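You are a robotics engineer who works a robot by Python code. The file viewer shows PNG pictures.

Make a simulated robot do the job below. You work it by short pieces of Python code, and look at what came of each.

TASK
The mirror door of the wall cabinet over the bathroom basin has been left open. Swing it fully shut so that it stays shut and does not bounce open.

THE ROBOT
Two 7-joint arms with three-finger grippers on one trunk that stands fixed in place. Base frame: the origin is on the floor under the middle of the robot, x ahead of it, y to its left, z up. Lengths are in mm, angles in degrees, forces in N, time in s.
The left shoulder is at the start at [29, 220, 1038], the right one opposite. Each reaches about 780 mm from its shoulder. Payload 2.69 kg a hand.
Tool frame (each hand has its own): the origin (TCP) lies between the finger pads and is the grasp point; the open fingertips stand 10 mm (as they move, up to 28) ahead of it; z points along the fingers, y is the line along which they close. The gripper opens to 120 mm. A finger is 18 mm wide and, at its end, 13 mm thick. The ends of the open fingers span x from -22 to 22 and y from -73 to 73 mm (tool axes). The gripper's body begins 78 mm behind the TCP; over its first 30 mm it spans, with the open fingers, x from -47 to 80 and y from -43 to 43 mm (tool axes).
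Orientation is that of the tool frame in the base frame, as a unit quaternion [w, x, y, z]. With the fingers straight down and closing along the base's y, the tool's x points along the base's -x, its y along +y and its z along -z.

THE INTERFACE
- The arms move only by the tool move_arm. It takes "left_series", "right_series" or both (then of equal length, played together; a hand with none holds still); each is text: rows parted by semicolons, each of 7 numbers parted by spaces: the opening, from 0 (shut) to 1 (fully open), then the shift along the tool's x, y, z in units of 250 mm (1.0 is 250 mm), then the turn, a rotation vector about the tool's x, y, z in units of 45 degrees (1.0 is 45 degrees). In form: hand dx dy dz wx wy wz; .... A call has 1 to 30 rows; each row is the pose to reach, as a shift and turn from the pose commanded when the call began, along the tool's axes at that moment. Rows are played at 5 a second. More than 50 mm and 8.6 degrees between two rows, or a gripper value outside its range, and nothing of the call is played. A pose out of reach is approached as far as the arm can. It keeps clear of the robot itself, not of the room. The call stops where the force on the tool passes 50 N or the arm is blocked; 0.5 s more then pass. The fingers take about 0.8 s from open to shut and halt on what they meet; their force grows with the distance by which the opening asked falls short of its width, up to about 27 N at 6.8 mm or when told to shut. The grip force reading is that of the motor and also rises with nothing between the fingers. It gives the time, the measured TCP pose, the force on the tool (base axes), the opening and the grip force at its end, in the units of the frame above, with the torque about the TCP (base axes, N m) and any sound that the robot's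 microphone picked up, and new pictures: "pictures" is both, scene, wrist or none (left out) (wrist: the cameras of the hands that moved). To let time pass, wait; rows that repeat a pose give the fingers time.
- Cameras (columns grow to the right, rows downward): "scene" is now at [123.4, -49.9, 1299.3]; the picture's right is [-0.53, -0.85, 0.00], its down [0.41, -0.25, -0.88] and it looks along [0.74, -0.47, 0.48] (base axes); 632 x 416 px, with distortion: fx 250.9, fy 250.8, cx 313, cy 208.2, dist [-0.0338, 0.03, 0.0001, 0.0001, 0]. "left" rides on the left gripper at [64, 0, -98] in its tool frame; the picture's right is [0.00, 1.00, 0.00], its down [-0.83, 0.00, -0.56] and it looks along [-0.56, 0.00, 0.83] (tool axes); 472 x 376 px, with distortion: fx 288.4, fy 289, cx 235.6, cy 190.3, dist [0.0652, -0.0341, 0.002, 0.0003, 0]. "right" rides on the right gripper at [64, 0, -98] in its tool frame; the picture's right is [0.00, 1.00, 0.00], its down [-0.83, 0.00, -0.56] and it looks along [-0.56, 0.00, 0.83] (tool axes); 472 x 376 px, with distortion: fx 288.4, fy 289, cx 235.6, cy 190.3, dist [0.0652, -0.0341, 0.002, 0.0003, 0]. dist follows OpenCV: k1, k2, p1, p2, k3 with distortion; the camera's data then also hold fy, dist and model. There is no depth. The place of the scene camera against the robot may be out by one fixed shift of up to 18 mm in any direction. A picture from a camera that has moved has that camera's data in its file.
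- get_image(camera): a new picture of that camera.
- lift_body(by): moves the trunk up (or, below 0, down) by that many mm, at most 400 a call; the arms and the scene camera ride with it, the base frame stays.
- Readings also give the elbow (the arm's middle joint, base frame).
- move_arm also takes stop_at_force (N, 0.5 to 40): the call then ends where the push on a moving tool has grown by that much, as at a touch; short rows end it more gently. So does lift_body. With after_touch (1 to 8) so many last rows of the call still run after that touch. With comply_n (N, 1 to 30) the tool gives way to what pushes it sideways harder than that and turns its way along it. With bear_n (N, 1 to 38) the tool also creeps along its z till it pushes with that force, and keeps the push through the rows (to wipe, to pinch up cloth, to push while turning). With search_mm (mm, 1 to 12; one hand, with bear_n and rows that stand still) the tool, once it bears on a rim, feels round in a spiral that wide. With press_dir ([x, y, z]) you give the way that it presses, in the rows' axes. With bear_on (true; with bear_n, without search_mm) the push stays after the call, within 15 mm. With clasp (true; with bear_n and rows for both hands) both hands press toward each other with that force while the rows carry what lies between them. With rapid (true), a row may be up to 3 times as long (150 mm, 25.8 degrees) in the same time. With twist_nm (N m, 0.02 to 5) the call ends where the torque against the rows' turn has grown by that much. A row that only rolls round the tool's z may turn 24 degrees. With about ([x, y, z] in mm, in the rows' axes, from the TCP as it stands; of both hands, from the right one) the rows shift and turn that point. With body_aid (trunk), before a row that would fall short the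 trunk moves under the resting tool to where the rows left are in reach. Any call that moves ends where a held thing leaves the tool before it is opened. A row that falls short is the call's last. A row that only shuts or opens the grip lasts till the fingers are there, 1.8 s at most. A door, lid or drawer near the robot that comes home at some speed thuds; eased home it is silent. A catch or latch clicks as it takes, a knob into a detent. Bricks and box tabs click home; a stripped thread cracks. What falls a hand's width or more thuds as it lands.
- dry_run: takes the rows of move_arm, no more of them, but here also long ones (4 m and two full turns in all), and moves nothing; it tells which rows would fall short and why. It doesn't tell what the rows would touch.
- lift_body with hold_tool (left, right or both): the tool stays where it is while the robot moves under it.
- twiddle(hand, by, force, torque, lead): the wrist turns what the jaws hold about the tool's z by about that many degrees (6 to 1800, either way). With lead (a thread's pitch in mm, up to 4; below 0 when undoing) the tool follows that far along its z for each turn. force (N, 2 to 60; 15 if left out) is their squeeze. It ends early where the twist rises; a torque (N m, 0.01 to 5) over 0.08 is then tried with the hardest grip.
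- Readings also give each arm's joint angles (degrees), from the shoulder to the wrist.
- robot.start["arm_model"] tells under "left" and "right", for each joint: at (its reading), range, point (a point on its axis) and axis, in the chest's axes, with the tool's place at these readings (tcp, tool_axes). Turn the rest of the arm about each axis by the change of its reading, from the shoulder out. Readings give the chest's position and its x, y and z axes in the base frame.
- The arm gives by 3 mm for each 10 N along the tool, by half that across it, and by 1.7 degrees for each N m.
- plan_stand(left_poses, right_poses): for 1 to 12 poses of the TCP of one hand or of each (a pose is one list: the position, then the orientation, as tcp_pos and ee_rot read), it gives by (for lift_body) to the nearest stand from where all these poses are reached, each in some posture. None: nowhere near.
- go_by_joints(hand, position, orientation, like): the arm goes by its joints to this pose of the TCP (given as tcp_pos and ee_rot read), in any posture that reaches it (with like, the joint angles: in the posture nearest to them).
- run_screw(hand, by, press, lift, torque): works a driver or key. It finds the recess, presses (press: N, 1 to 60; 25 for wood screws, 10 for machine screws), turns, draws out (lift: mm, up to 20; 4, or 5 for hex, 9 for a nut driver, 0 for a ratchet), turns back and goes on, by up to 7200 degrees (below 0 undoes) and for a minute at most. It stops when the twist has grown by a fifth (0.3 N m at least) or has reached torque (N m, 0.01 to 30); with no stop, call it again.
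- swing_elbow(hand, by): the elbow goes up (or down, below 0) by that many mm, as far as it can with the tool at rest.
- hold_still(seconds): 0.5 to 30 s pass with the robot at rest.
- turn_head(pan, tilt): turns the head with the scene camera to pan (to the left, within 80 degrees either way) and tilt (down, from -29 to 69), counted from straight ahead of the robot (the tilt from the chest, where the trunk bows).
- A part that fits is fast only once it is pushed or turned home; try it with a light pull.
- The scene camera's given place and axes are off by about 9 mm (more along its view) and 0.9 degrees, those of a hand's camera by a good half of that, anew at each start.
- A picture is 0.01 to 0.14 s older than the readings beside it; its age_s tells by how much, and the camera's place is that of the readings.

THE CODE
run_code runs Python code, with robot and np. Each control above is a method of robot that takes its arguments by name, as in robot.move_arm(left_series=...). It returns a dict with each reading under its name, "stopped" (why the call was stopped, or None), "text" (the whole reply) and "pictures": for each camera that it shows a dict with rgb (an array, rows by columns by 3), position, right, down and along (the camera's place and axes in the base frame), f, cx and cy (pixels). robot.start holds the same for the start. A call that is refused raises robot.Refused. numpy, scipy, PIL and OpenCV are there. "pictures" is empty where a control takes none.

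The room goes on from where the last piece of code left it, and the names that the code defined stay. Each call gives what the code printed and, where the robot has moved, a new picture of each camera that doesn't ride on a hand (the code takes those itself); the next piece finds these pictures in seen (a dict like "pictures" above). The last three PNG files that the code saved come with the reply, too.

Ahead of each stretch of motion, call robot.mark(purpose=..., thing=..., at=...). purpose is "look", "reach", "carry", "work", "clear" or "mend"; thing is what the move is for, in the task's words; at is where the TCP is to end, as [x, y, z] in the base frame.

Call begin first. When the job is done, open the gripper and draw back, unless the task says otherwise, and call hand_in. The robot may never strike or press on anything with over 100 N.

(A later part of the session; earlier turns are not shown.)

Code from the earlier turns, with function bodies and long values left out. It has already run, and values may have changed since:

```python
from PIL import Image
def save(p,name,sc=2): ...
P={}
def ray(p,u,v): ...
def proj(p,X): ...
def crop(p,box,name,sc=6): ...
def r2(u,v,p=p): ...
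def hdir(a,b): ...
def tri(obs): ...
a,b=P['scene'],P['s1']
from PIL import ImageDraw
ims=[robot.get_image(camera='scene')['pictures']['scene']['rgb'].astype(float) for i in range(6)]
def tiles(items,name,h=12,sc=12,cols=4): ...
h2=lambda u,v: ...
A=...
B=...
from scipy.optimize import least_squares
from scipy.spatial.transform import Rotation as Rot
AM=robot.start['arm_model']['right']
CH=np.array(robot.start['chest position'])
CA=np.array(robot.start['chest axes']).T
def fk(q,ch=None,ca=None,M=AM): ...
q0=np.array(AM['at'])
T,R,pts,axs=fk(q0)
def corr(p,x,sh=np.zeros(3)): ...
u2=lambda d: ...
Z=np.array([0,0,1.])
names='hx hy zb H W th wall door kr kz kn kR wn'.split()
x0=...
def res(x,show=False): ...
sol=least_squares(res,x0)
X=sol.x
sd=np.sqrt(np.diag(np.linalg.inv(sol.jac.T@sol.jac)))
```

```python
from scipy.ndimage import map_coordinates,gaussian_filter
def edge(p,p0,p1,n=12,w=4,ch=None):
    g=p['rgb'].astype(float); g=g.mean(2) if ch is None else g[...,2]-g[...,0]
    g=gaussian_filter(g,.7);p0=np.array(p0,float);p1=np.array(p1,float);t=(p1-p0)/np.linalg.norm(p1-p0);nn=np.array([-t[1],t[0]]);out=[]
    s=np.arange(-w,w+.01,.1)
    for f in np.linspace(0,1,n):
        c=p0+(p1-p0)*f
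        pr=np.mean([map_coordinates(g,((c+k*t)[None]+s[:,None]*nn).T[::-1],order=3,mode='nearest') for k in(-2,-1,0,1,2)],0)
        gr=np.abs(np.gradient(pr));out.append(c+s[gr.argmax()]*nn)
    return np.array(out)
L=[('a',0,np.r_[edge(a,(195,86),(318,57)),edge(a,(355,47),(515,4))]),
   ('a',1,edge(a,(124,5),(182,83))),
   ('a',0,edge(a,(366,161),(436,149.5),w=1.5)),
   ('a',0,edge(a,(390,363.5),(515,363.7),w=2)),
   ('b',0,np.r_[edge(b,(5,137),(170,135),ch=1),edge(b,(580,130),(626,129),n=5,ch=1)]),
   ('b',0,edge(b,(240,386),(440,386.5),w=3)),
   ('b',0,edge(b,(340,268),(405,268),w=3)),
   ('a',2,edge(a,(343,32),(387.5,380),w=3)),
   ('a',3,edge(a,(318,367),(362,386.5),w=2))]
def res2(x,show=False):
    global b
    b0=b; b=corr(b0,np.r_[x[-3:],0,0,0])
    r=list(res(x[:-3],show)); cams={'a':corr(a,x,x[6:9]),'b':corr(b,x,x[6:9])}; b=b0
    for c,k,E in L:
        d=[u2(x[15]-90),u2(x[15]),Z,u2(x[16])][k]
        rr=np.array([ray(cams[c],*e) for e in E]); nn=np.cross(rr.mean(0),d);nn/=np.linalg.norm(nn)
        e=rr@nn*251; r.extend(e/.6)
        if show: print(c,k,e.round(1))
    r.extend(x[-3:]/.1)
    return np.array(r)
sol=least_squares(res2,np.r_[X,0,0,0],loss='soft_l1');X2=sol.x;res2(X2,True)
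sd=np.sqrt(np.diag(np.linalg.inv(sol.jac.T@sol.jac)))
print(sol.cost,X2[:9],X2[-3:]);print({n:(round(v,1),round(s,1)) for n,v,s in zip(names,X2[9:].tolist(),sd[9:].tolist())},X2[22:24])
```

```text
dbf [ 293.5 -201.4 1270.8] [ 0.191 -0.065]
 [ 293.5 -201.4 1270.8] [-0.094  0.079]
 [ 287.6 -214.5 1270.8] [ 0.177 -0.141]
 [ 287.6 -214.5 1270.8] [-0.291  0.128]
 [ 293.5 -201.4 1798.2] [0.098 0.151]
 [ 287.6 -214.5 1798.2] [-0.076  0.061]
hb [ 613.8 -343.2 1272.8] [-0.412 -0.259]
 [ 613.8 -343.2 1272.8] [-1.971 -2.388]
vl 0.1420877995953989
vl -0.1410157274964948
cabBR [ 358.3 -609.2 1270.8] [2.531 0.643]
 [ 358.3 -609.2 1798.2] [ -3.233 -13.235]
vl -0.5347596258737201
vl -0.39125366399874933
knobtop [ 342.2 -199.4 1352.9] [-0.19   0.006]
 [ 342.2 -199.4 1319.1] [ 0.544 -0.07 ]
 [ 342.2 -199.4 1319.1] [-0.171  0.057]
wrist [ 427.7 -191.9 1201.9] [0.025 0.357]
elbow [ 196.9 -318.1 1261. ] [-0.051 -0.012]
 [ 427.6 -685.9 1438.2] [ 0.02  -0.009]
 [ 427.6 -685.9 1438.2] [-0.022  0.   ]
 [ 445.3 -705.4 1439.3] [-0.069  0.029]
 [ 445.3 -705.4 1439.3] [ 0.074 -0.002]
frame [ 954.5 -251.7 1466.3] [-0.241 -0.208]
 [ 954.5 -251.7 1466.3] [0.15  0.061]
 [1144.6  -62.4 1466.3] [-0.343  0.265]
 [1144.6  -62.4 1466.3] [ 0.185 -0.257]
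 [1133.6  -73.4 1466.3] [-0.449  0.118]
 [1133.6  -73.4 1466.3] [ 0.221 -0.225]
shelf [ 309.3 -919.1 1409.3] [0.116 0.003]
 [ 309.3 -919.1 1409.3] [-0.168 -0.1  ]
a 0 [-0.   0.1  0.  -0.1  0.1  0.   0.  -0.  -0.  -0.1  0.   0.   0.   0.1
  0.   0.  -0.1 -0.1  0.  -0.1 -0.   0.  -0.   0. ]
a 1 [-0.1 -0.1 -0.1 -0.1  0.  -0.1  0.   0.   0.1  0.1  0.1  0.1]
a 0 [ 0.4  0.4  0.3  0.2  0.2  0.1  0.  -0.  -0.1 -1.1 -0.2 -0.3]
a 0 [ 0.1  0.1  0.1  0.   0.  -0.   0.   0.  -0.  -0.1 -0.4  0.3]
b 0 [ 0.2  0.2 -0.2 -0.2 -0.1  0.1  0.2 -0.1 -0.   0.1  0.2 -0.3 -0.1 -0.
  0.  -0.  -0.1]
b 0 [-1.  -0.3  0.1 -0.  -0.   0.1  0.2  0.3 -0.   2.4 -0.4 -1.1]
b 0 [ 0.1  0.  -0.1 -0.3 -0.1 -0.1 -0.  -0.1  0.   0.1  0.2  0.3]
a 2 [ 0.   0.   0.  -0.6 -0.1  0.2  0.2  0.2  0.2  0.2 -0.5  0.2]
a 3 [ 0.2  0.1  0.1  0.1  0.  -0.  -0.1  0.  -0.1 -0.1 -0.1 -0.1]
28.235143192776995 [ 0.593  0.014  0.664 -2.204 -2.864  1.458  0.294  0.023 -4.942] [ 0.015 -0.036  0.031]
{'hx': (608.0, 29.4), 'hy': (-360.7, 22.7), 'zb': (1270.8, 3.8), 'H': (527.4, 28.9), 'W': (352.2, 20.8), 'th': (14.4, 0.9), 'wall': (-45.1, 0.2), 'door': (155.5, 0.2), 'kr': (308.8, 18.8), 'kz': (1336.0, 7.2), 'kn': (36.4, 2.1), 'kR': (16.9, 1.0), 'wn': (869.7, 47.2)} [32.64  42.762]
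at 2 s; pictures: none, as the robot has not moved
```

```python
Etop=edge(a,(330.8,31),(313.5,142),n=14,w=3); print(Etop.round(1).tolist())
def res3(x,show=False):
    ca_=corr(a,x,x[6:9]);cb=corr(corr(b,np.r_[x[36:39],0,0,0]),x,x[6:9])
    hx,hy,zb,H,W,th,wall,door,kr,kz,kn,kR,wn=x[9:22]; pd,po=x[39:41]
    h=np.array([hx,hy,zb]);d=u2(door);o=u2(door-90);dc=u2(wall-90);n=u2(wall)
    piv=h+pd*d+po*o; hc=piv-pd*dc+po*n
    r=[]
    def ob(c,X,uv,s=.5,lab=''):
        e=(proj(c,X)[0]-uv); r.extend(e/s)
        if show: print(lab,np.round(X,1),e)
    def vl(c,X,uv,s=.5,dd=Z):
        rr=ray(c,*uv);nn=np.cross(X-c['position'],dd);nn/=np.linalg.norm(nn);r.append(rr@nn*251/s)
        if show: print('l',round(rr@nn*251,1),end=' ')
    ob(ca_,h+W*d+th*o,(369.8,388.5),lab='dbf');ob(cb,h+W*d+th*o,(265.6,62.8))
    ob(ca_,h+W*d,(388.5,388.0));ob(cb,h+W*d,(285.7,64.8))
    ob(ca_,h+W*d+th*o+H*Z,(333.5,23.3));ob(ca_,h+W*d+H*Z,(341.6,24.5))
    m=h+(th+4)*o+2*Z+2*d
    ob(ca_,m,(310.3,362.3),.8,'hb');ob(cb,m,(233.5,120.2),1.);vl(ca_,m,(309.3,167.2));vl(ca_,m,(309.7,358))
    for e in Etop: vl(ca_,m+(H-4)*Z,e,.8,d)
    ob(ca_,hc+W*dc,(522.3,363.8),1,'cabBR');ob(ca_,hc+W*dc+H*Z,(444.5,148.5),1.)
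    vl(cb,hc+W*dc,(419.2,74.8),1);vl(cb,hc+W*dc,(424.3,14.8),1)
    k=h+kr*d+kn*o;k[2]=kz
    ob(ca_,k+kR*Z,(326.5,286.6),lab='knobtop');ob(ca_,k-kR*Z,(327,322.3));ob(cb,k-kR*Z,(224.2,9.3))
    ob(cb,pts[5]-x[22]*axs[5],(191.7,158.9),1.5,'wrist');ob(cb,pts[3]+x[23]*axs[3],(466.4,80.9),2,'elbow')
    ob(ca_,x[24:27],(474.2,277.4));ob(cb,x[24:27],(406.4,44.6));ob(ca_,x[27:30],(471.3,279.4));ob(cb,x[27:30],(402.8,48.6))
    f=lambda s,z,off:(wn-off)*n-s*dc+z*Z
    ob(ca_,f(x[30],x[31],18),(229.5,288),.7,'frame');ob(cb,f(x[30],x[31],18),(123,44.9),.7)
    ob(ca_,f(x[32],x[31],18),(158.2,291.9),.7);ob(cb,f(x[32],x[31],18),(1.7,39.6),.7)
    ob(ca_,f(x[33],x[31],18),(162.2,291.8),.7);ob(cb,f(x[33],x[31],18),(9.5,40.2),.7)
    ob(ca_,f(x[34],x[35],0),(585.5,292),1,'shelf');ob(cb,f(x[34],x[35],0),(490,68.5),1)
    cams={'a':ca_,'b':cb}
    for c,kk,E in L:
        dd=[dc,n,Z,d][kk]
        rr=np.array([ray(cams[c],*e) for e in E]); nn=np.cross(rr.mean(0),dd);nn/=np.linalg.norm(nn); r.extend(rr@nn*251/.6)
    r.extend(x[:3]/.6);r.extend(x[3:6]/np.array([5,5,8]));r.extend(x[6:9]/5);r.extend(x[36:39]/.1);r.extend([pd/8,(po-8)/10])
    if show: print('pivot',piv,'knob',k)
    return np.array(r)
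xi=np.r_[X2,0,14];xi[9:14]=[656,-386,1271,527,405];xi[16]=154.6;xi[17]=362
sol=least_squares(res3,xi,loss='soft_l1',f_scale=2);X3=sol.x;res3(X3,True)
sd=np.sqrt(np.diag(np.linalg.inv(sol.jac.T@sol.jac)))
print(sol.cost,X3[:9],X3[36:]);print({n:(round(v,1),round(s,1)) for n,v,s in zip(names,X3[9:].tolist(),sd[9:].tolist())})
```

```text
[[332.6, 31.3], [332.4, 40.0], [327.7, 48.0], [326.5, 56.6], [325.1, 65.1], [323.8, 73.6], [322.4, 82.2], [320.9, 90.7], [319.5, 99.2], [318.2, 107.8], [316.6, 116.2], [315.5, 124.8], [314.0, 133.3], [312.6, 141.9]]
dbf [ 292.6 -200.2 1270.5] [ 0.166 -0.033]
 [ 292.6 -200.2 1270.5] [0.011 0.017]
 [ 286.5 -213.1 1270.5] [ 0.19 -0.03]
 [ 286.5 -213.1 1270.5] [-0.192  0.015]
 [ 292.6 -200.2 1801.1] [0.281 0.194]
 [ 286.5 -213.1 1801.1] [ 0.027 -0.012]
hb [ 649.3 -363.2 1272.5] [-0.518 -0.434]
 [ 649.3 -363.2 1272.5] [-0.666  0.608]
l -0.0 l -0.1 l 1.7 l 2.8 l -0.0 l 0.1 l 0.0 l 0.0 l 0.0 l -0.1 l -0.2 l -0.1 l -0.3 l -0.1 l -0.2 l -0.3 cabBR [ 383.9 -661.9 1270.5] [ 0.382 -0.019]
 [ 383.9 -661.9 1801.1] [-0.037 -0.4  ]
l 0.3 l 0.4 knobtop [ 341.2 -198.  1352.6] [-0.239  0.008]
 [ 341.2 -198.  1318.8] [ 0.45  -0.068]
 [ 341.2 -198.  1318.8] [-0.156  0.054]
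wrist [ 427.  -190.7 1201.9] [0.034 0.522]
elbow [ 196.9 -318.  1261.1] [-0.028 -0.007]
 [ 428.4 -686.1 1440.2] [-0.015  0.007]
 [ 428.4 -686.1 1440.2] [ 0.016 -0.   ]
 [ 446.2 -705.8 1441.5] [-0.104  0.044]
 [ 446.2 -705.8 1441.5] [ 0.112 -0.003]
frame [ 954.7 -249.4 1468.2] [-0.27  -0.211]
 [ 954.7 -249.4 1468.2] [0.174 0.035]
 [1145.1  -59.6 1468.2] [-0.38   0.246]
 [1145.1  -59.6 1468.2] [ 0.211 -0.253]
 [1134.1  -70.6 1468.2] [-0.481  0.1  ]
 [1134.1  -70.6 1468.2] [ 0.254 -0.223]
shelf [ 309.7 -917.6 1411.2] [0.101 0.11 ]
 [ 309.7 -917.6 1411.2] [-0.145 -0.2  ]
pivot [ 655.382 -368.049 1270.501] knob [ 341.231 -198.003 1335.699]
25.545965913873612 [ 0.832 -0.104  0.638 -2.516 -3.168  0.757  0.034 -0.077 -6.188] [-0.028 -0.009  0.029 -5.571 16.486]
{'hx': (643.3, 29.7), 'hy': (-380.6, 22.5), 'zb': (1270.5, 3.6), 'H': (530.6, 27.7), 'W': (394.2, 22.0), 'th': (14.3, 0.8), 'wall': (-45.1, 0.2), 'door': (154.8, 0.2), 'kr': (351.1, 20.0), 'kz': (1335.7, 6.9), 'kn': (36.9, 2.0), 'kR': (16.9, 0.9), 'wn': (868.6, 45.1)}
at 2 s; pictures: none, as the robot has not moved
```

```python
n=u2(-45.1)
for c,uv in [('left',(190,293)),('left',(432,452)),('right',(567,430)),('right',(603,457))]:
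    d=r2(*uv,p=P[c]);Xf=P[c]['position']-d*P[c]['position'][2]/d[2];print(c,Xf,Xf@n)
crop(P['left'],(70,130,250,270),'c1.png',5)
lo,hi=np.array(AM['range']).T
def ik(T,R,qi,w=.002,ch=None,ca=None,ez=None):
    def f(q):
        t,r,p_,_=fk(q,ch,ca)
        e=np.r_[(t-T)/3,np.degrees(Rot.from_matrix(r@R.T).as_rotvec()),w*(q-qi)]
        if ez is not None: e=np.r_[e,(p_[3,2]-ez)*.02]
        return e
    s=least_squares(f,np.clip(qi,lo+.1,hi-.1),bounds=(lo,hi));return s.x,np.abs(s.fun[:6]).max()
piv=np.array([655.4,-368.0,0]);door0=154.8;doorC=224.9
knob0=np.array([341.2,-198.,1335.7])+7*u2(door0-90)
kd,ko=(knob0-piv)@u2(door0),(knob0-piv)@u2(door0-90);kz=1335.7;print(kd,ko)
def pose(th,e=55,gap=0,dl=0):
    K=piv+kd*u2(th)+ko*u2(th-90)+kz*Z; p_=u2(th+90+dl)
    c,s=np.cos(np.radians(e)),np.sin(np.radians(e))
    z=c*p_+s*Z;y=s*p_-c*Z;R=np.stack([np.cross(y,z),y,z],1)
    return K+6*Z-R@np.array([0,13,26])-gap*u2(th+90),R
for e in(45,55,65):
  for ez in (900,1000):
    q=np.array([70,30,-30,100,-30,-60,0.]);print('e',e,'ez',ez)
    for th,gap in[(door0,40),(door0,0),(175,0),(200,0),(225,0)]:
        T,R=pose(th,e,gap);q,er=ik(T,R,q,ez=ez);pp=fk(q)[2];print(th,T.round(),q.round(),round(er,2),pp[3].round(),pp[5].round())
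```

```text
left [ 852.225 -435.608    0.   ] 910.1192072491092
left [1341.016  105.217    0.   ] 872.0556015771584
right [1246.022    9.424    0.   ] 872.8558504071927
right [1329.657  105.303    0.   ] 863.976733313344
356.67913945088566 27.04074550947758
e 45 ez 900
154.8 [ 373. -131. 1333.] [ 128.  -23.   16.    2. -164. -115.  -51.] 14.86 [ 286.  -98. 1108.] [ 514.    2. 1214.]
154.8 [ 356. -167. 1333.] [ 125.  -23. -147.    9.   -0. -115.  -50.] 15.55 [ 283. -120. 1145.] [ 519.  -20. 1231.]
175 [ 305. -283. 1333.] [  82.  -23. -147.  106.  -32.  -38.   20.] 23.36 [ 288. -120.  945.] [ 393. -272. 1142.]
200 [ 302. -439. 1333.] [  88.  -23. -147.  135.  -12.   30.   19.] 0.11 [ 297. -122.  972.] [ 249. -293. 1176.]
225 [ 365. -582. 1333.] [  72.   32. -147.  111.   11.   37.   73.] 0.03 [ 237. -388.  920.] [ 254. -471. 1177.]
e 45 ez 1000
154.8 [ 373. -131. 1333.] [ 128.  -23.   16.    2. -164. -115.  -51.] 14.83 [ 286.  -98. 1108.] [ 514.    2. 1214.]
154.8 [ 356. -167. 1333.] [ 125.  -23. -147.    8.    0. -115.  -50.] 15.55 [ 283. -120. 1145.] [ 519.  -20. 1231.]
175 [ 305. -283. 1333.] [  82.  -23. -147.  106.  -31.  -39.   19.] 23.18 [ 288. -120.  946.] [ 394. -272. 1143.]
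200 [ 302. -439. 1333.] [  89.  -23. -147.  135.  -12.   30.   18.] 0.03 [ 297. -120.  974.] [ 248. -292. 1177.]
225 [ 365. -582. 1333.] [  96.    7. -128.  111.   26.   50.   21.] 0.0 [ 314. -275. 1000.] [ 254. -471. 1177.]
e 55 ez 900
154.8 [ 372. -132. 1328.] [ 123.  -23. -147.    2.   -7. -115.  -51.] 15.16 [ 285. -120. 1139.] [ 524.   -5. 1193.]
154.8 [ 355. -169. 1328.] [ 123.  -23. -147.    8.   -4. -115.  -49.] 17.55 [ 286. -120. 1136.] [ 526.  -20. 1212.]
175 [ 305. -285. 1328.] [  76.  -23. -147.  119.  -58.  -31.   51.] 21.26 [ 275. -120.  916.] [ 345. -286. 1118.]
200 [ 302. -441. 1328.] [  85.  -21. -140.  133. -156.  -28.  172.] 0.11 [ 297. -134.  956.] [ 259. -322. 1147.]
225 [ 366. -583. 1328.] [ 102.    2. -115.  105. -131.  -53.  172.] 0.3 [ 319. -254. 1028.] [ 278. -494. 1146.]
e 55 ez 1000
154.8 [ 372. -132. 1328.] [ 123.  -23. -147.    2.   -7. -115.  -51.] 15.12 [ 285. -120. 1139.] [ 524.   -5. 1193.]
154.8 [ 355. -169. 1328.] [ 123.  -23. -147.    8.   -4. -115.  -49.] 17.54 [ 286. -120. 1136.] [ 525.  -19. 1213.]
175 [ 305. -285. 1328.] [  76.  -23. -147.  119.  -57.  -31.   51.] 21.22 [ 276. -120.  917.] [ 345. -286. 1118.]
200 [ 302. -441. 1328.] [  88.  -23. -137.  133. -152.  -29.  166.] 0.04 [ 296. -123.  968.] [ 259. -322. 1148.]
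225 [ 366. -583. 1328.] [ 103.    2. -115.  105. -132.  -54.  172.] 0.07 [ 320. -253. 1032.] [ 277. -494. 1147.]
e 65 ez 900
154.8 [ 371. -135. 1324.] [ 123.  -23.  -90.    2.  -67. -115.  -48.] 17.96 [ 298. -132. 1114.] [ 530.   -9. 1178.]
154.8 [ 354. -171. 1324.] [ 123.  -19. -146.    2.  -11. -115.  -46.] 22.48 [ 293. -142. 1139.] [ 540.  -46. 1194.]
175 [ 304. -287. 1324.] [ 126.   -4. -125.    2.  -28. -115.  -15.] 36.01 [ 299. -223. 1150.] [ 556. -189. 1229.]
200 [ 303. -443. 1324.] [ 122.   27.   -8.    2. -159. -105.   41.] 38.42 [ 285. -355. 1079.] [ 513. -475. 1161.]
225 [ 368. -585. 1324.] [ 119.   47.  -26.    2. -164.  -84.   94.] 18.44 [ 220. -440. 1054.] [ 403. -631. 1111.]
e 65 ez 1000
154.8 [ 371. -135. 1324.] [ 122.  -23. -112.    2.  -46. -115.  -49.] 18.18 [ 295. -130. 1122.] [ 530.   -8. 1178.]
154.8 [ 354. -171. 1324.] [ 123.  -19. -147.    2.  -10. -115.  -46.] 22.44 [ 292. -142. 1139.] [ 539.  -46. 1194.]
175 [ 304. -287. 1324.] [ 126.   -4. -139.    2.  -15. -115.  -16.] 36.1 [ 298. -219. 1154.] [ 556. -188. 1229.]
200 [ 303. -443. 1324.] [ 122.   27.  -10.    2. -157. -105.   41.] 38.44 [ 285. -356. 1080.] [ 513. -474. 1162.]
225 [ 368. -585. 1324.] [ 119.   47.  -26.    2. -164.  -83.   94.] 18.45 [ 220. -440. 1054.] [ 403. -631. 1111.]
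at 2 s; pictures: c1.png
```

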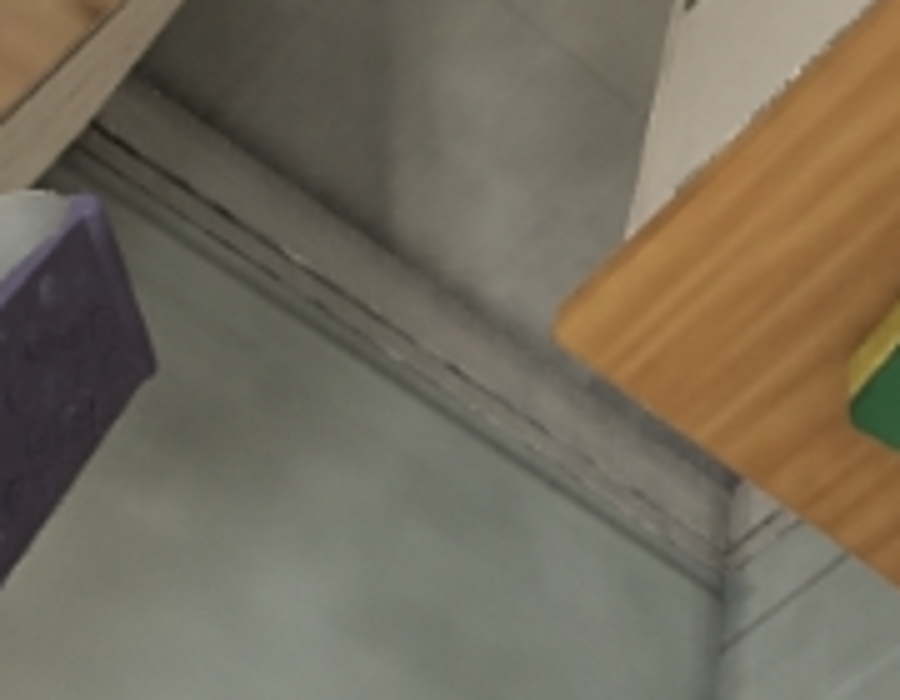

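```python
def ik(T,R,qi,ch=None,ca=None,j3=None,w=.002):
    def f(q):
        t,r,p_,_=fk(q,ch,ca)
        e=np.r_[(t-T)/3,np.degrees(Rot.from_matrix(r@R.T).as_rotvec()),w*(q-qi)]
        if j3 is not None: e=np.r_[e,(q[2]-j3)*.05]
        return e
    s=least_squares(f,np.clip(qi,lo+.1,hi-.1),bounds=(lo,hi));return s.x,np.abs(s.fun[:6]).max()
for e in(45,60):
  for j3 in (115,135):
   for seed in ([70,20,130,100,-50,60,0.],[70,20,130,100,130,-60,0.]):
    q=np.array(seed);print('e',e,'j3',j3)
    for th,gap in[(door0,40),(door0,0),(175,0),(200,0),(225,0)]:
        T,R=pose(th,e,gap);q,er=ik(T,R,q,j3=j3);pp=fk(q)[2];print(th,T.round(),q.round(),round(er,2),pp[3].round(),pp[5].round())
```

```text
e 45 j3 115
154.8 [ 373. -131. 1333.] [110.   2. 115.  71. -98. 110.  87.] 0.0 [ 320. -206. 1067.] [ 439.   10. 1177.]
154.8 [ 356. -167. 1333.] [109.  11. 115.  82. -97. 109.  83.] 0.0 [ 319. -248. 1062.] [ 422.  -26. 1177.]
175 [ 305. -283. 1333.] [111.  36. 115. 119. -74. 113.  88.] 0.0 [ 277. -371. 1068.] [ 318. -127. 1177.]
200 [ 302. -439. 1333.] [116.  78. 115. 135. -31. 100. 134.] 0.0 [ 114. -498. 1064.] [ 248. -292. 1177.]
225 [ 365. -582. 1333.] [141.  96.  88. 111. -24.  50. 172.] 0.87 [  27. -512. 1036.] [ 252. -469. 1180.]
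e 45 j3 115
154.8 [ 373. -131. 1333.] [ 110.    2.  115.   71.   82. -110.  -93.] 0.0 [ 320. -206. 1067.] [ 439.   10. 1177.]
154.8 [ 356. -167. 1333.] [ 109.   11.  115.   82.   83. -109.  -97.] 0.0 [ 319. -248. 1062.] [ 422.  -26. 1177.]
175 [ 305. -283. 1333.] [ 111.   36.  115.  119.  106. -113.  -92.] 0.0 [ 277. -371. 1068.] [ 319. -127. 1177.]
200 [ 302. -439. 1333.] [ 116.   78.  115.  135.  149. -100.  -46.] 0.0 [ 114. -498. 1064.] [ 248. -292. 1177.]
225 [ 365. -582. 1333.] [111.  97. 115. 111. 153. -51.  -1.] 0.0 [  19. -511. 1050.] [ 254. -471. 1177.]
e 45 j3 135
154.8 [ 373. -131. 1333.] [  99.   -5.  135.   71. -116.   96.   92.] 0.0 [ 317. -172. 1019.] [ 439.   10. 1177.]
154.8 [ 356. -167. 1333.] [  97.    2.  135.   82. -113.   94.   88.] 0.0 [ 320. -209. 1007.] [ 422.  -26. 1177.]
175 [ 305. -283. 1333.] [ 95.  27. 135. 119. -84.  95.  85.] 0.0 [ 297. -332. 1001.] [ 318. -127. 1177.]
200 [ 302. -439. 1333.] [ 98.  74. 135. 135. -34.  97. 129.] 0.0 [ 128. -495. 1044.] [ 248. -292. 1177.]
225 [ 365. -582. 1333.] [134.  96.  96. 111. -24.  50. 172.] 1.24 [  25. -512. 1040.] [ 251. -468. 1182.]
e 45 j3 135
154.8 [ 373. -131. 1333.] [ 99.  -5. 135.  71.  64. -96. -88.] 0.0 [ 317. -172. 1019.] [ 439.   10. 1177.]
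154.8 [ 356. -167. 1333.] [ 97.   2. 135.  82.  67. -94. -92.] 0.0 [ 320. -209. 1007.] [ 422.  -26. 1177.]
175 [ 305. -283. 1333.] [ 95.  27. 135. 119.  96. -95. -95.] 0.0 [ 297. -332. 1001.] [ 319. -127. 1177.]
200 [ 302. -439. 1333.] [ 98.  74. 135. 135. 146. -97. -51.] 0.0 [ 128. -495. 1044.] [ 248. -292. 1177.]
225 [ 365. -582. 1333.] [ 88.  99. 135. 111. 153. -53.   3.] 0.0 [  11. -510. 1066.] [ 254. -471. 1177.]
e 60 j3 115
154.8 [ 372. -134. 1326.] [103.  13. 115.  88. -99.  96.  83.] 0.0 [ 318. -261. 1029.] [ 418.  -34. 1135.]
154.8 [ 355. -170. 1326.] [102.  21. 115.  97. -97.  96.  81.] 0.0 [ 310. -301. 1028.] [ 401.  -70. 1135.]
175 [ 305. -286. 1326.] [104.  48. 115. 126. -75. 100.  95.] 0.0 [ 243. -419. 1040.] [ 314. -176. 1135.]
200 [ 303. -442. 1326.] [105.  86. 115. 132. -48.  88. 148.] 0.0 [  73. -508. 1049.] [ 265. -338. 1135.]
225 [ 367. -584. 1326.] [170. 100.  61. 110. -36.  44. 172.] 10.04 [  30. -510. 1010.] [ 252. -483. 1162.]
e 60 j3 115
154.8 [ 372. -134. 1326.] [103.  13. 115.  88.  81. -96. -97.] 0.0 [ 318. -261. 1029.] [ 419.  -34. 1135.]
154.8 [ 355. -170. 1326.] [102.  21. 115.  97.  83. -96. -99.] 0.0 [ 310. -301. 1028.] [ 402.  -70. 1135.]
175 [ 305. -286. 1326.] [ 104.   48.  115.  126.  105. -100.  -85.] 0.0 [ 243. -419. 1040.] [ 314. -176. 1135.]
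200 [ 303. -442. 1326.] [105.  86. 115. 132. 132. -88. -32.] 0.0 [  73. -508. 1049.] [ 265. -338. 1135.]
225 [ 367. -584. 1326.] [100.  95. 115. 101. 123. -56.  25.] 0.0 [  32. -512. 1050.] [ 289. -506. 1135.]
e 60 j3 135
154.8 [ 372. -134. 1326.] [  89.    4.  135.   88. -116.   80.   88.] 0.0 [ 313. -220.  970.] [ 418.  -34. 1135.]
154.8 [ 355. -170. 1326.] [  88.   12.  135.   97. -111.   79.   85.] 0.0 [ 309. -258.  964.] [ 401.  -70. 1135.]
175 [ 305. -286. 1326.] [ 88.  40. 135. 126. -82.  85.  92.] 0.0 [ 259. -390.  979.] [ 314. -176. 1135.]
200 [ 303. -442. 1326.] [ 86.  85. 135. 132. -49.  87. 147.] 0.0 [  76. -508. 1042.] [ 265. -338. 1135.]
225 [ 367. -584. 1326.] [ 79.  88. 147. 107. -36.  60. 172.] 9.24 [  64. -510. 1047.] [ 295. -454. 1176.]
e 60 j3 135
154.8 [ 372. -134. 1326.] [ 89.   4. 135.  88.  64. -80. -92.] 0.0 [ 313. -220.  970.] [ 419.  -34. 1135.]
154.8 [ 355. -170. 1326.] [ 88.  12. 135.  97.  69. -79. -95.] 0.0 [ 309. -258.  964.] [ 402.  -70. 1135.]
175 [ 305. -286. 1326.] [ 88.  40. 135. 126.  98. -85. -88.] 0.0 [ 259. -390.  979.] [ 314. -176. 1135.]
200 [ 303. -442. 1326.] [ 86.  85. 135. 132. 131. -87. -33.] 0.0 [  77. -508. 1042.] [ 265. -338. 1135.]
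225 [ 367. -584. 1326.] [ 78.  96. 135. 101. 124. -59.  26.] 0.0 [  29. -511. 1061.] [ 289. -506. 1135.]
at 2 s; pictures: none, as the robot has not moved
```

```python
def doordist(Pt,th=door0):
    v=Pt-piv;loc=np.array([v@u2(th),v@u2(th-90),Pt[2]])
    return np.linalg.norm(loc-np.clip(loc,[0,-17,1270],[402,3,1802]))
def clear(q,th=door0):
    T,R,pp,_=fk(q);el,wr=pp[3],pp[5]
    fa=min(doordist(el+(wr-el)*f,th)-(47 if f==0 else 36) for f in np.linspace(0,1,15))
    hd=min(doordist(T+R@np.array(v),th) for v in [(x,y,z) for x in(-22,22) for y in(-75,0,75) for z in(10,-40)]+[(x,y,z) for x in(-47,85) for y in(-55,55) for z in(-78,-130)])
    return round(fa),round(hd)
def quat(R): return np.roll(Rot.from_matrix(R).as_quat(),1)
for e,gap,dz,dl in[(60,110,-40,0),(65,110,-40,0),(70,110,-50,10)]:
    T1,R1=pose(door0,e,gap,dl);T1=T1+dz*Z
    q1,er=ik(T1,R1,np.array([89,4,135,88,64,-80,-92.]),j3=128);print(T1,q1.round(),er)
    T0=fk(q0)[0]
    for f in np.linspace(0,1,11):
        q=q0+(q1-q0)*f;T,R,pp,_=fk(q);u=(T1-T0)/np.linalg.norm(T1-T0)
        print(round(f,1),T.round(),R[:,2].round(2),pp[3].round(),pp[5].round(),'dev',round(np.linalg.norm(np.cross(T-T0,u))),clear(q))
```

```text
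[ 401.345  -70.186 1285.683] [ 91.  -5. 128.  70.  60. -91. -87.] 0.0001651515004985695
0.0 [ 446. -220.  982.] [ 0. -0. -1.] [ 209. -347. 1231.] [ 445. -219. 1202.] dev 0 (23, 159)
0.1 [ 418. -132.  975.] [-0.16  0.18 -0.97] [ 234. -328. 1217.] [ 453. -171. 1189.] dev 85 (31, 169)
0.2 [378. -53. 982.] [-0.35  0.33 -0.88] [ 257. -309. 1199.] [ 455. -126. 1175.] dev 160 (44, 169)
0.3 [ 332.   13. 1006.] [-0.55  0.45 -0.71] [ 277. -290. 1177.] [ 453.  -86. 1162.] dev 220 (61, 173)
0.4 [ 288.   61. 1048.] [-0.73  0.5  -0.47] [ 293. -272. 1153.] [ 448.  -50. 1151.] dev 259 (80, 180)
0.5 [ 254.   87. 1104.] [-0.86  0.49 -0.17] [ 306. -254. 1126.] [ 442.  -21. 1142.] dev 272 (100, 191)
0.6 [ 238.   91. 1167.] [-0.9   0.4   0.15] [ 315. -236. 1097.] [ 437.    2. 1135.] dev 258 (126, 205)
0.7 [ 246.   72. 1228.] [-0.86  0.24  0.45] [ 320. -219. 1068.] [ 435.   18. 1128.] dev 216 (155, 189)
0.8 [ 279.   35. 1275.] [-0.71  0.03  0.7 ] [ 321. -203. 1037.] [ 436.   28. 1120.] dev 153 (186, 155)
0.9 [ 333.  -15. 1297.] [-0.49 -0.21  0.85] [ 318. -187. 1007.] [ 440.   31. 1110.] dev 77 (214, 110)
1.0 [ 401.  -70. 1286.] [-0.21 -0.45  0.87] [ 311. -172.  978.] [ 448.   29. 1095.] dev 0 (239, 89)
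[ 400.711  -71.532 1283.63 ] [ 88.  -1. 128.  77.  60. -85. -88.] 9.854333581486673e-05
0.0 [ 446. -220.  982.] [ 0. -0. -1.] [ 209. -347. 1231.] [ 445. -219. 1202.] dev 0 (23, 159)
0.1 [ 417. -132.  971.] [-0.16  0.18 -0.97] [ 234. -330. 1216.] [ 452. -172. 1185.] dev 87 (34, 171)
0.2 [376. -52. 976.] [-0.35  0.35 -0.87] [ 257. -313. 1196.] [ 453. -128. 1168.] dev 164 (49, 174)
0.3 [329.  13. 999.] [-0.55  0.46 -0.7 ] [ 278. -296. 1173.] [ 451.  -89. 1152.] dev 225 (67, 178)
0.4 [ 285.   60. 1040.] [-0.73  0.52 -0.45] [ 294. -279. 1147.] [ 445.  -55. 1139.] dev 263 (89, 186)
0.5 [ 252.   86. 1096.] [-0.85  0.51 -0.15] [ 307. -263. 1118.] [ 438.  -27. 1129.] dev 276 (109, 197)
0.6 [ 237.   90. 1159.] [-0.88  0.43  0.17] [ 316. -247. 1088.] [ 432.   -5. 1121.] dev 261 (136, 209)
0.7 [ 246.   72. 1220.] [-0.83  0.29  0.48] [ 321. -232. 1057.] [ 429.    9. 1114.] dev 219 (166, 191)
0.8 [ 279.   36. 1267.] [-0.68  0.09  0.73] [ 321. -217. 1025.] [ 429.   17. 1107.] dev 155 (195, 154)
0.9 [ 333.  -14. 1292.] [-0.45 -0.15  0.88] [ 318. -204.  993.] [ 433.   18. 1098.] dev 79 (220, 109)
1.0 [ 401.  -72. 1284.] [-0.18 -0.38  0.91] [ 310. -190.  962.] [ 441.   13. 1084.] dev 0 (243, 85)
[ 396.551  -71.765 1271.714] [ 83.   2. 128.  87.  62. -78. -83.] 3.9937749891340695e-05
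0.0 [ 446. -220.  982.] [ 0. -0. -1.] [ 209. -347. 1231.] [ 445. -219. 1202.] dev 0 (23, 159)
0.1 [ 413. -130.  965.] [-0.17  0.19 -0.97] [ 235. -331. 1213.] [ 451. -172. 1178.] dev 92 (39, 176)
0.2 [368. -50. 966.] [-0.38  0.36 -0.86] [ 259. -316. 1191.] [ 451. -128. 1155.] dev 172 (57, 181)
0.3 [318.  15. 988.] [-0.58  0.47 -0.67] [ 280. -301. 1165.] [ 446.  -89. 1135.] dev 233 (78, 188)
0.4 [ 272.   61. 1029.] [-0.75  0.53 -0.4 ] [ 297. -286. 1136.] [ 437.  -55. 1118.] dev 271 (100, 195)
0.5 [ 240.   86. 1085.] [-0.85  0.52 -0.09] [ 309. -271. 1105.] [ 427.  -28. 1105.] dev 282 (124, 204)
0.6 [ 227.   88. 1148.] [-0.87  0.44  0.24] [ 317. -257. 1072.] [ 418.   -8. 1096.] dev 264 (153, 213)
0.7 [ 238.   70. 1209.] [-0.79  0.29  0.54] [ 321. -244. 1038.] [ 412.    5. 1089.] dev 219 (186, 192)
0.8 [ 274.   34. 1256.] [-0.61  0.11  0.78] [ 319. -231. 1003.] [ 409.   11. 1083.] dev 154 (212, 155)
0.9 [ 329.  -15. 1279.] [-0.37 -0.11  0.92] [ 313. -219.  969.] [ 411.    9. 1076.] dev 78 (235, 106)
1.0 [ 397.  -72. 1272.] [-0.09 -0.33  0.94] [ 303. -208.  936.] [ 416.    1. 1065.] dev 0 (254, 80)
at 2 s; pictures: none, as the robot has not moved
```

```python
def rows(poses,grips,T0,R0):
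    out=[];pT,pR=T0,R0;mx=[0,0]
    for (T,R),g in zip(poses,grips):
        d=R0.T@(T-T0)/250;w=np.degrees(Rot.from_matrix(R0.T@R).as_rotvec())/45
        mx=[max(mx[0],np.linalg.norm(T-pT)),max(mx[1],np.degrees(Rot.from_matrix(pR.T@R).magnitude()))];pT,pR=T,R
        out.append(' '.join(f'{v:.4f}' for v in np.r_[g,d,w]))
    print('rows',len(out),'max step',np.round(mx,1));return '; '.join(out)
def cur(r): return np.array(r['right_tcp_pos']),Rot.from_quat(np.roll(r['right_ee_rot'],-1)).as_matrix()
def poseB(th,e=55,gap=0,dl=0,roll=0,dz=0):
    K=piv+kd*u2(th)+ko*u2(th-90)+kz*Z; p_=u2(th+90+dl)
    c,s=np.cos(np.radians(e)),np.sin(np.radians(e))
    z=c*p_+s*Z;x=-s*p_+c*Z;R=np.stack([x,np.cross(z,x),z],1)@Rot.from_euler('z',roll,degrees=True).as_matrix()
    return K+(4+dz)*Z-R@np.array([-22,6,26])-gap*u2(th+90),R
T0,R0=cur(robot.start)
for e,gap,dz,dl in[(55,80,-30,0),(55,80,-30,25)]:
    T1,R1=poseB(door0,e,gap,dl,dz=dz)
    q1,er=ik(T1,R1,np.array([89,4,135,88,-116,80,-2.]),j3=125);print(T1,q1.round(),er,np.degrees(Rot.from_matrix(R0.T@R1).magnitude()))
    for f in np.linspace(0,1,11):
        q=q0+(q1-q0)*f;T,R,pp,_=fk(q);u=(T1-T0)/np.linalg.norm(T1-T0)
        print(round(f,1),T.round(),R[:,2].round(2),R[:,0].round(2),pp[3].round(),pp[5].round(),'dev',round(np.linalg.norm(np.cross(T-T0,u))),clear(q))
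    ps=[fk(q0+(q1-q0)*f)[:2] for f in np.linspace(0,1,31)[1:]]
    r=robot.dry_run(right_series=rows(ps,[1]*30,T0,R0));print(r)
```

```text
[ 397.695  -92.035 1301.021] [  97.   -3.  125.   69. -113.   97.    2.] 0.00017230112539495305 150.77466534235745
0.0 [ 446. -220.  982.] [ 0. -0. -1.] [-1.  0. -0.] [ 209. -347. 1231.] [ 445. -219. 1202.] dev 0 (23, 159)
0.1 [ 514. -139.  984.] [ 0.28  0.16 -0.95] [-0.94 -0.17 -0.31] [ 232. -329. 1219.] [ 452. -174. 1192.] dev 104 (29, 180)
0.2 [ 560.  -45. 1009.] [ 0.48  0.39 -0.79] [-0.76 -0.26 -0.59] [ 253. -311. 1203.] [ 454. -131. 1182.] dev 197 (40, 219)
0.3 [ 576.   48. 1056.] [ 0.56  0.64 -0.53] [-0.52 -0.23 -0.82] [ 272. -293. 1184.] [ 453.  -93. 1173.] dev 269 (54, 260)
0.4 [ 566.  123. 1122.] [ 0.53  0.83 -0.19] [-0.26 -0.06 -0.96] [ 288. -276. 1162.] [ 449.  -59. 1164.] dev 308 (71, 290)
0.5 [ 536.  166. 1197.] [0.42 0.89 0.18] [-0.04  0.22 -0.97] [ 301. -259. 1138.] [ 445.  -30. 1157.] dev 310 (89, 295)
0.6 [ 498.  168. 1271.] [0.26 0.8  0.54] [ 0.11  0.53 -0.84] [ 311. -242. 1113.] [ 441.   -8. 1151.] dev 275 (111, 275)
0.7 [ 462.  131. 1328.] [0.11 0.56 0.82] [ 0.21  0.8  -0.56] [ 318. -226. 1086.] [ 438.    8. 1146.] dev 212 (137, 247)
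0.8 [ 434.   64. 1356.] [-0.03  0.21  0.98] [ 0.27  0.94 -0.19] [ 321. -210. 1059.] [ 439.   18. 1140.] dev 134 (164, 219)
0.9 [ 413.  -16. 1347.] [-0.14 -0.18  0.97] [0.31 0.93 0.21] [ 321. -195. 1031.] [ 444.   23. 1132.] dev 59 (189, 179)
1.0 [ 398.  -92. 1301.] [-0.24 -0.52  0.82] [0.35 0.74 0.57] [ 317. -181. 1004.] [ 451.   22. 1120.] dev 0 (213, 113)
rows 30 max step [36.   7.8]
{'stopped': None, 'text': 'right hand would fall short: row 25 (row 25: the arm is stretched; short by 18.0 mm and 230.0 degrees; another posture of the arm reaches the last pose; with body_aid the robot looks for a place from which the rows are in reach)', 'right hand would fall short': 'row 25 (row 25: the arm is stretched; short by 18.0 mm and 230.0 degrees; another posture of the arm reaches the last pose; with body_aid the robot looks for a place from which the rows are in reach)', 'pictures': {}}
[ 384.358  -86.367 1301.021] [  92.   -3.  125.   86. -104.   91.    9.] 8.170015600398413e-05 155.56182948799886
0.0 [ 446. -220.  982.] [ 0. -0. -1.] [-1.  0. -0.] [ 209. -347. 1231.] [ 445. -219. 1202.] dev 0 (23, 159)
0.1 [ 502. -134.  973.] [ 0.24  0.16 -0.96] [-0.95 -0.18 -0.27] [ 233. -329. 1217.] [ 449. -169. 1184.] dev 102 (34, 191)
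0.2 [534. -35. 983.] [ 0.4   0.4  -0.83] [-0.81 -0.28 -0.52] [ 256. -311. 1199.] [ 447. -123. 1166.] dev 197 (48, 240)
0.3 [ 539.   65. 1016.] [ 0.45  0.66 -0.61] [-0.62 -0.26 -0.74] [ 276. -293. 1178.] [ 439.  -80. 1150.] dev 275 (64, 286)
0.4 [ 519.  147. 1071.] [ 0.41  0.86 -0.3 ] [-0.43 -0.11 -0.9 ] [ 292. -276. 1154.] [ 428.  -43. 1137.] dev 324 (81, 316)
0.5 [ 483.  198. 1143.] [0.31 0.95 0.07] [-0.28  0.16 -0.95] [ 305. -258. 1127.] [ 415.  -11. 1128.] dev 335 (99, 307)
0.6 [ 444.  205. 1222.] [0.19 0.87 0.45] [-0.19  0.48 -0.86] [ 314. -242. 1099.] [ 402.   13. 1123.] dev 307 (124, 285)
0.7 [ 412.  169. 1291.] [0.1  0.63 0.77] [-0.14  0.78 -0.62] [ 320. -225. 1070.] [ 391.   30. 1121.] dev 244 (153, 253)
0.8 [ 394.   97. 1334.] [0.04 0.26 0.97] [-0.12  0.96 -0.25] [ 321. -210. 1040.] [ 384.   41. 1121.] dev 159 (182, 217)
0.9 [ 387.    5. 1339.] [ 0.02 -0.17  0.98] [-0.08  0.98  0.17] [ 319. -195. 1010.] [ 382.   44. 1122.] dev 72 (204, 168)
1.0 [ 384.  -86. 1301.] [-0.   -0.57  0.82] [0.   0.82 0.57] [ 313. -180.  981.] [ 385.   40. 1120.] dev 0 (222, 86)
rows 30 max step [35.3  8.5]
{'stopped': None, 'text': 'right hand would fall short: row 26 (row 26: the arm is stretched; short by 20.0 mm and 221.0 degrees; another posture of the arm reaches the last pose; with body_aid the robot looks for a place from which the rows are in reach)', 'right hand would fall short': 'row 26 (row 26: the arm is stretched; short by 20.0 mm and 221.0 degrees; another posture of the arm reaches the last pose; with body_aid the robot looks for a place from which the rows are in reach)', 'pictures': {}}
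at 2 s; pictures: scene
```

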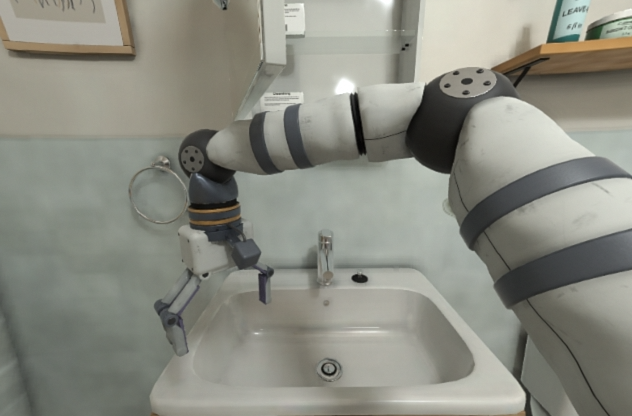

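```python
from scipy.optimize import minimize
HP=np.array([(x,y,z) for x in(-22,22) for y in(-75,0,75) for z in(12,-40)]+[(x,y,z) for x in(-47,85) for y in(-55,55) for z in(-78,-130)]+[(0,90,-40),(0,-90,-40)])
def leftdist(Pt): return np.linalg.norm(Pt-np.clip(Pt,[250,131,1135],[385,311,1410]),axis=-1)
def ddv(Pt,th=door0):
    v=Pt-piv;loc=np.stack([v@u2(th),v@u2(th-90),Pt[:,2]],1);return np.linalg.norm(loc-np.clip(loc,[0,-17,1270],[402,30,1802]),axis=1)
def evalp(qa,qb,N=11,show=False):
    F=[fk(qa+(qb-qa)*f) for f in np.linspace(0,1,N)];Ts=np.array([f[0] for f in F]);u=Ts[-1]-Ts[0];u/=np.linalg.norm(u)
    dev=np.linalg.norm(np.cross(Ts-Ts[0],u),axis=1);H=[f[0]+HP@f[1].T for f in F]
    dl=np.array([leftdist(h).min() for h in H]);dd=np.array([ddv(h).min() for h in H]);xm=np.array([h[:,0].min() for h in H])
    if show:
        for i,f in enumerate(F): print(f[0].round(),f[1][:,2].round(2),f[1][:,0].round(2),'el',f[2][3].round(),'wr',f[2][5].round(),'dev',round(dev[i]),'L',round(dl[i]),'D',round(dd[i]),'fa',clear(qa+(qb-qa)*i/(N-1))[0],'xmin',round(xm[i]))
    return dev.max(),dl.min(),dd.min(),np.linalg.norm(np.diff(Ts,axis=0),axis=1).sum(),Ts[:,2].min(),xm.min()
Tc,Rc=poseB(door0,62,30,10)
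qc,er=ik(Tc,Rc,np.array([89,4,135,88,-116,80,-2.]),j3=120);print(qc.round(),Tc)
def cost(q):
    dv,dl,dd,Ln,zm,xm=evalp(q0,q,9);T,R,pp,_=fk(q)
    return np.r_[(T-Tc)/5,np.degrees(Rot.from_matrix(R@Rc.T).as_rotvec()),.4*(q-qc),max(0,dv-185)*2,max(0,70-dl),max(0,50-dd),max(0,950-zm),max(0,250-xm)]
s=least_squares(cost,q0+(qc-q0)*.75,bounds=(lo+8,hi-8),max_nfev=60);qm=s.x;print(qm.round(),s.cost);print(evalp(q0,qm,show=True));print(evalp(qm,qc,6,show=True))
```

```text
[ 98.  13. 120.  94. -98.  90.  -2.] [ 371.037 -135.57  1327.072]
[  96.  -15.  124.   29. -114.   98.   32.] 1370.9414186030997
[ 446. -220.  982.] [ 0. -0. -1.] [-1.  0. -0.] el [ 209. -347. 1231.] wr [ 445. -219. 1202.] dev 0 L 291 D 158 fa 23 xmin 360
[ 533. -142.  998.] [ 0.33  0.16 -0.93] [-0.94 -0.08 -0.34] el [ 234. -323. 1220.] wr [ 460. -176. 1204.] dev 89 L 244 D 154 fa 23 xmin 403
[ 595.  -54. 1039.] [ 0.56  0.37 -0.74] [-0.77 -0.09 -0.63] el [ 257. -299. 1204.] wr [ 472. -136. 1201.] dev 153 L 202 D 179 fa 31 xmin 440
[ 629.   31. 1098.] [ 0.67  0.59 -0.45] [-0.55  0.   -0.83] el [ 276. -275. 1184.] wr [ 481.  -99. 1196.] dev 185 L 159 D 216 fa 46 xmin 468
[ 637.   94. 1167.] [ 0.68  0.73 -0.09] [-0.34  0.19 -0.92] el [ 293. -252. 1161.] wr [ 488.  -67. 1188.] dev 185 L 128 D 248 fa 66 xmin 484
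[ 627.  126. 1235.] [0.6  0.76 0.27] [-0.15  0.44 -0.89] el [ 305. -228. 1136.] wr [ 495.  -41. 1176.] dev 159 L 115 D 266 fa 87 xmin 493
[ 608.  123. 1290.] [0.47 0.65 0.59] [-0.01  0.68 -0.73] el [ 313. -205. 1109.] wr [ 503.  -20. 1159.] dev 116 L 113 D 259 fa 114 xmin 497
[ 588.   91. 1319.] [0.34 0.43 0.83] [ 0.09  0.87 -0.49] el [ 316. -183. 1082.] wr [ 512.   -5. 1136.] dev 68 L 110 D 239 fa 142 xmin 487
[ 567.   43. 1317.] [0.21 0.16 0.96] [ 0.18  0.96 -0.2 ] el [ 315. -162. 1054.] wr [ 520.    7. 1105.] dev 29 L 115 D 225 fa 173 xmin 472
[ 545.   -9. 1283.] [ 0.08 -0.12  0.99] [0.26 0.96 0.09] el [ 311. -141. 1027.] wr [ 526.   17. 1065.] dev 11 L 121 D 207 fa 203 xmin 455
[ 516.  -50. 1222.] [-0.05 -0.35  0.93] [0.33 0.88 0.35] el [ 302. -121. 1000.] wr [ 527.   27. 1016.] dev 0 L 122 D 170 fa 232 xmin 433
(np.float64(185.37450836049413), np.float64(110.41015791664323), np.float64(154.00259967616324), np.float64(814.8924377688553), np.float64(981.6419200000001), np.float64(360.42128399999996))
[ 516.  -50. 1222.] [-0.05 -0.35  0.93] [0.33 0.88 0.35] el [ 302. -121. 1000.] wr [ 527.   27. 1016.] dev 0 L 122 D 170 fa 232 xmin 433
[ 498.  -71. 1251.] [-0.09 -0.4   0.91] [0.32 0.85 0.41] el [ 310. -149. 1001.] wr [ 518.   18. 1051.] dev 14 L 117 D 140 fa 227 xmin 417
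[ 475.  -91. 1277.] [-0.11 -0.44  0.89] [0.31 0.84 0.45] el [ 316. -177. 1002.] wr [ 499.    7. 1081.] dev 22 L 108 D 111 fa 222 xmin 394
[ 445. -108. 1299.] [-0.12 -0.46  0.88] [0.28 0.83 0.48] el [ 319. -205. 1003.] wr [ 472.   -6. 1105.] dev 22 L 103 D 81 fa 211 xmin 364
[ 410. -123. 1315.] [-0.12 -0.47  0.88] [0.26 0.84 0.48] el [ 319. -233. 1006.] wr [ 438.  -20. 1122.] dev 14 L 107 D 52 fa 192 xmin 329
[ 371. -136. 1327.] [-0.12 -0.45  0.88] [0.23 0.85 0.47] el [ 317. -262. 1008.] wr [ 398.  -36. 1132.] dev 0 L 121 D 32 fa 173 xmin 289
(np.float64(21.670555745654116), np.float64(102.74608895136728), np.float64(32.07498602022847), np.float64(204.69885382301072), np.float64(1222.2864837451764), np.float64(289.10584990803176))
at 2 s; pictures: none, as the robot has not moved
```

```python
def camview(T,R,X_):
    v=R.T@(X_-T)-np.array([64,0,-98]);zc=v@[-.56,0,.83];return np.array([v[1]/zc*288+236,v@[-.83,0,-.56]/zc*289+190])
def cost(q):
    dv,dl,dd,Ln,zm,xm=evalp(q0,q,9);T,R,pp,_=fk(q);uv=camview(T,R,knob0)
    return np.r_[(T-Tc)/10,(Ln+np.linalg.norm(T-Tc)-600)/6,.4*np.degrees(Rot.from_matrix(R@Rc.T).as_rotvec()),.3*(q-qc),max(0,dv-183)*2,max(0,80-dl),max(0,50-dd),max(0,955-zm),max(0,250-xm),max(0,50-q[3])*3,max(0,uv[1]-330)*.5,max(0,abs(uv[0]-236)-110)*.3]
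for st in (qm,q0+(qc-q0)*.8):
    s=least_squares(cost,st,bounds=(lo+8,hi-8),max_nfev=60);qq=s.x;print(qq.round(),s.cost,camview(*fk(qq)[:2],knob0));print(evalp(q0,qq,show=True))
```

```text
[124.  55.  75. 113. -85.  66.  10.] 557.1133957820857 [315.43  299.841]
[ 446. -220.  982.] [ 0. -0. -1.] [-1.  0. -0.] el [ 209. -347. 1231.] wr [ 445. -219. 1202.] dev 0 L 291 D 158 fa 23 xmin 360
[ 485. -185.  967.] [ 0.19  0.14 -0.97] [-0.98 -0.08 -0.2 ] el [ 215. -357. 1217.] wr [ 444. -217. 1181.] dev 54 L 274 D 174 fa 42 xmin 372
[ 519. -149.  968.] [ 0.35  0.31 -0.88] [-0.91 -0.12 -0.4 ] el [ 221. -367. 1202.] wr [ 441. -216. 1163.] dev 103 L 255 D 185 fa 59 xmin 383
[ 544. -113.  983.] [ 0.49  0.46 -0.74] [-0.79 -0.12 -0.6 ] el [ 225. -378. 1187.] wr [ 437. -215. 1146.] dev 143 L 232 D 189 fa 75 xmin 394
[ 560.  -82. 1012.] [ 0.58  0.61 -0.54] [-0.64 -0.06 -0.76] el [ 228. -387. 1172.] wr [ 432. -215. 1131.] dev 172 L 209 D 184 fa 91 xmin 402
[ 565.  -59. 1052.] [ 0.63  0.71 -0.3 ] [-0.47  0.05 -0.88] el [ 229. -397. 1157.] wr [ 425. -216. 1118.] dev 185 L 188 D 168 fa 106 xmin 409
[ 558.  -48. 1099.] [ 0.64  0.77 -0.03] [-0.28  0.19 -0.94] el [ 228. -407. 1143.] wr [ 418. -218. 1106.] dev 181 L 173 D 147 fa 119 xmin 412
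[ 540.  -50. 1149.] [0.59 0.77 0.24] [-0.09  0.36 -0.93] el [ 226. -416. 1128.] wr [ 410. -220. 1096.] dev 159 L 160 D 122 fa 131 xmin 412
[ 511.  -67. 1197.] [0.5  0.71 0.5 ] [ 0.09  0.53 -0.84] el [ 223. -425. 1114.] wr [ 401. -224. 1087.] dev 119 L 159 D 100 fa 142 xmin 394
[ 472.  -97. 1238.] [0.36 0.59 0.72] [ 0.24  0.68 -0.69] el [ 218. -434. 1101.] wr [ 392. -228. 1079.] dev 65 L 176 D 71 fa 152 xmin 364
[ 426. -138. 1267.] [0.2  0.43 0.88] [ 0.36  0.81 -0.47] el [ 212. -442. 1088.] wr [ 383. -233. 1073.] dev 0 L 212 D 49 fa 159 xmin 334
(np.float64(184.93674572291698), np.float64(158.7803098653465), np.float64(49.249574316390074), np.float64(534.4595591665093), np.float64(967.3403855000013), np.float64(333.5773070789479))
[124.  55.  76. 114. -85.  66.  10.] 556.780327528154 [313.824 299.824]
[ 446. -220.  982.] [ 0. -0. -1.] [-1.  0. -0.] el [ 209. -347. 1231.] wr [ 445. -219. 1202.] dev 0 L 291 D 158 fa 23 xmin 360
[ 485. -185.  967.] [ 0.19  0.15 -0.97] [-0.98 -0.08 -0.2 ] el [ 215. -357. 1217.] wr [ 444. -217. 1181.] dev 54 L 274 D 174 fa 42 xmin 372
[ 519. -148.  968.] [ 0.35  0.31 -0.89] [-0.91 -0.13 -0.4 ] el [ 221. -367. 1202.] wr [ 441. -216. 1163.] dev 103 L 254 D 185 fa 59 xmin 383
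[ 544. -112.  983.] [ 0.49  0.47 -0.74] [-0.79 -0.12 -0.6 ] el [ 225. -378. 1187.] wr [ 437. -215. 1146.] dev 143 L 232 D 189 fa 76 xmin 393
[ 559.  -81. 1012.] [ 0.58  0.61 -0.54] [-0.64 -0.06 -0.76] el [ 228. -388. 1172.] wr [ 431. -215. 1131.] dev 172 L 209 D 185 fa 91 xmin 402
[ 564.  -59. 1051.] [ 0.63  0.71 -0.3 ] [-0.47  0.04 -0.88] el [ 229. -397. 1157.] wr [ 425. -216. 1118.] dev 185 L 188 D 168 fa 106 xmin 408
[ 557.  -48. 1099.] [ 0.63  0.77 -0.03] [-0.28  0.19 -0.94] el [ 228. -407. 1142.] wr [ 418. -218. 1106.] dev 181 L 172 D 147 fa 119 xmin 412
[ 539.  -50. 1149.] [0.59 0.77 0.24] [-0.09  0.36 -0.93] el [ 226. -416. 1128.] wr [ 409. -220. 1096.] dev 159 L 159 D 122 fa 131 xmin 411
[ 510.  -67. 1197.] [0.49 0.71 0.5 ] [ 0.09  0.53 -0.85] el [ 223. -425. 1114.] wr [ 401. -224. 1087.] dev 119 L 158 D 100 fa 142 xmin 394
[ 471.  -97. 1238.] [0.36 0.59 0.72] [ 0.25  0.68 -0.69] el [ 218. -434. 1100.] wr [ 392. -228. 1079.] dev 65 L 176 D 71 fa 152 xmin 363
[ 426. -138. 1267.] [0.2  0.43 0.88] [ 0.36  0.8  -0.47] el [ 212. -442. 1088.] wr [ 382. -233. 1073.] dev 0 L 212 D 49 fa 160 xmin 333
(np.float64(184.9293035077356), np.float64(158.1613540982859), np.float64(49.23718219625451), np.float64(534.6641729875445), np.float64(967.2422757123114), np.float64(332.6857907943825))
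at 2 s; pictures: none, as the robot has not moved
```

```python
qm=np.array([123,53,76,112,-86,67,10.]);print(evalp(q0,qm))
Tm,Rm,_,_=fk(qm);print(Tm)
robot.mark(purpose="reach",thing="knob of the mirror door",at=Tm.round().tolist())
r=robot.go_by_joints(hand='right',position=Tm.tolist(),orientation=quat(Rm).tolist(),like=qm.tolist())
print(r['text'])
P['r1']=robot.get_image(camera='right')['pictures']['right'];save(P['r1'],'r1.png')
```

```text
(np.float64(187.4374357603549), np.float64(152.45582101661287), np.float64(53.7508025221489), np.float64(537.115393840271), np.float64(967.0970281731936), np.float64(338.4189552277122))
[ 429.715 -129.657 1263.908]
Traceback (most recent call last):
  File "code15", line 5, in <module>
    r=robot.go_by_joints(hand='right',position=Tm.tolist(),orientation=quat(Rm).tolist(),like=qm.tolist())
Refused: it found no way there; nothing moved
at 2 s; pictures: scene
```

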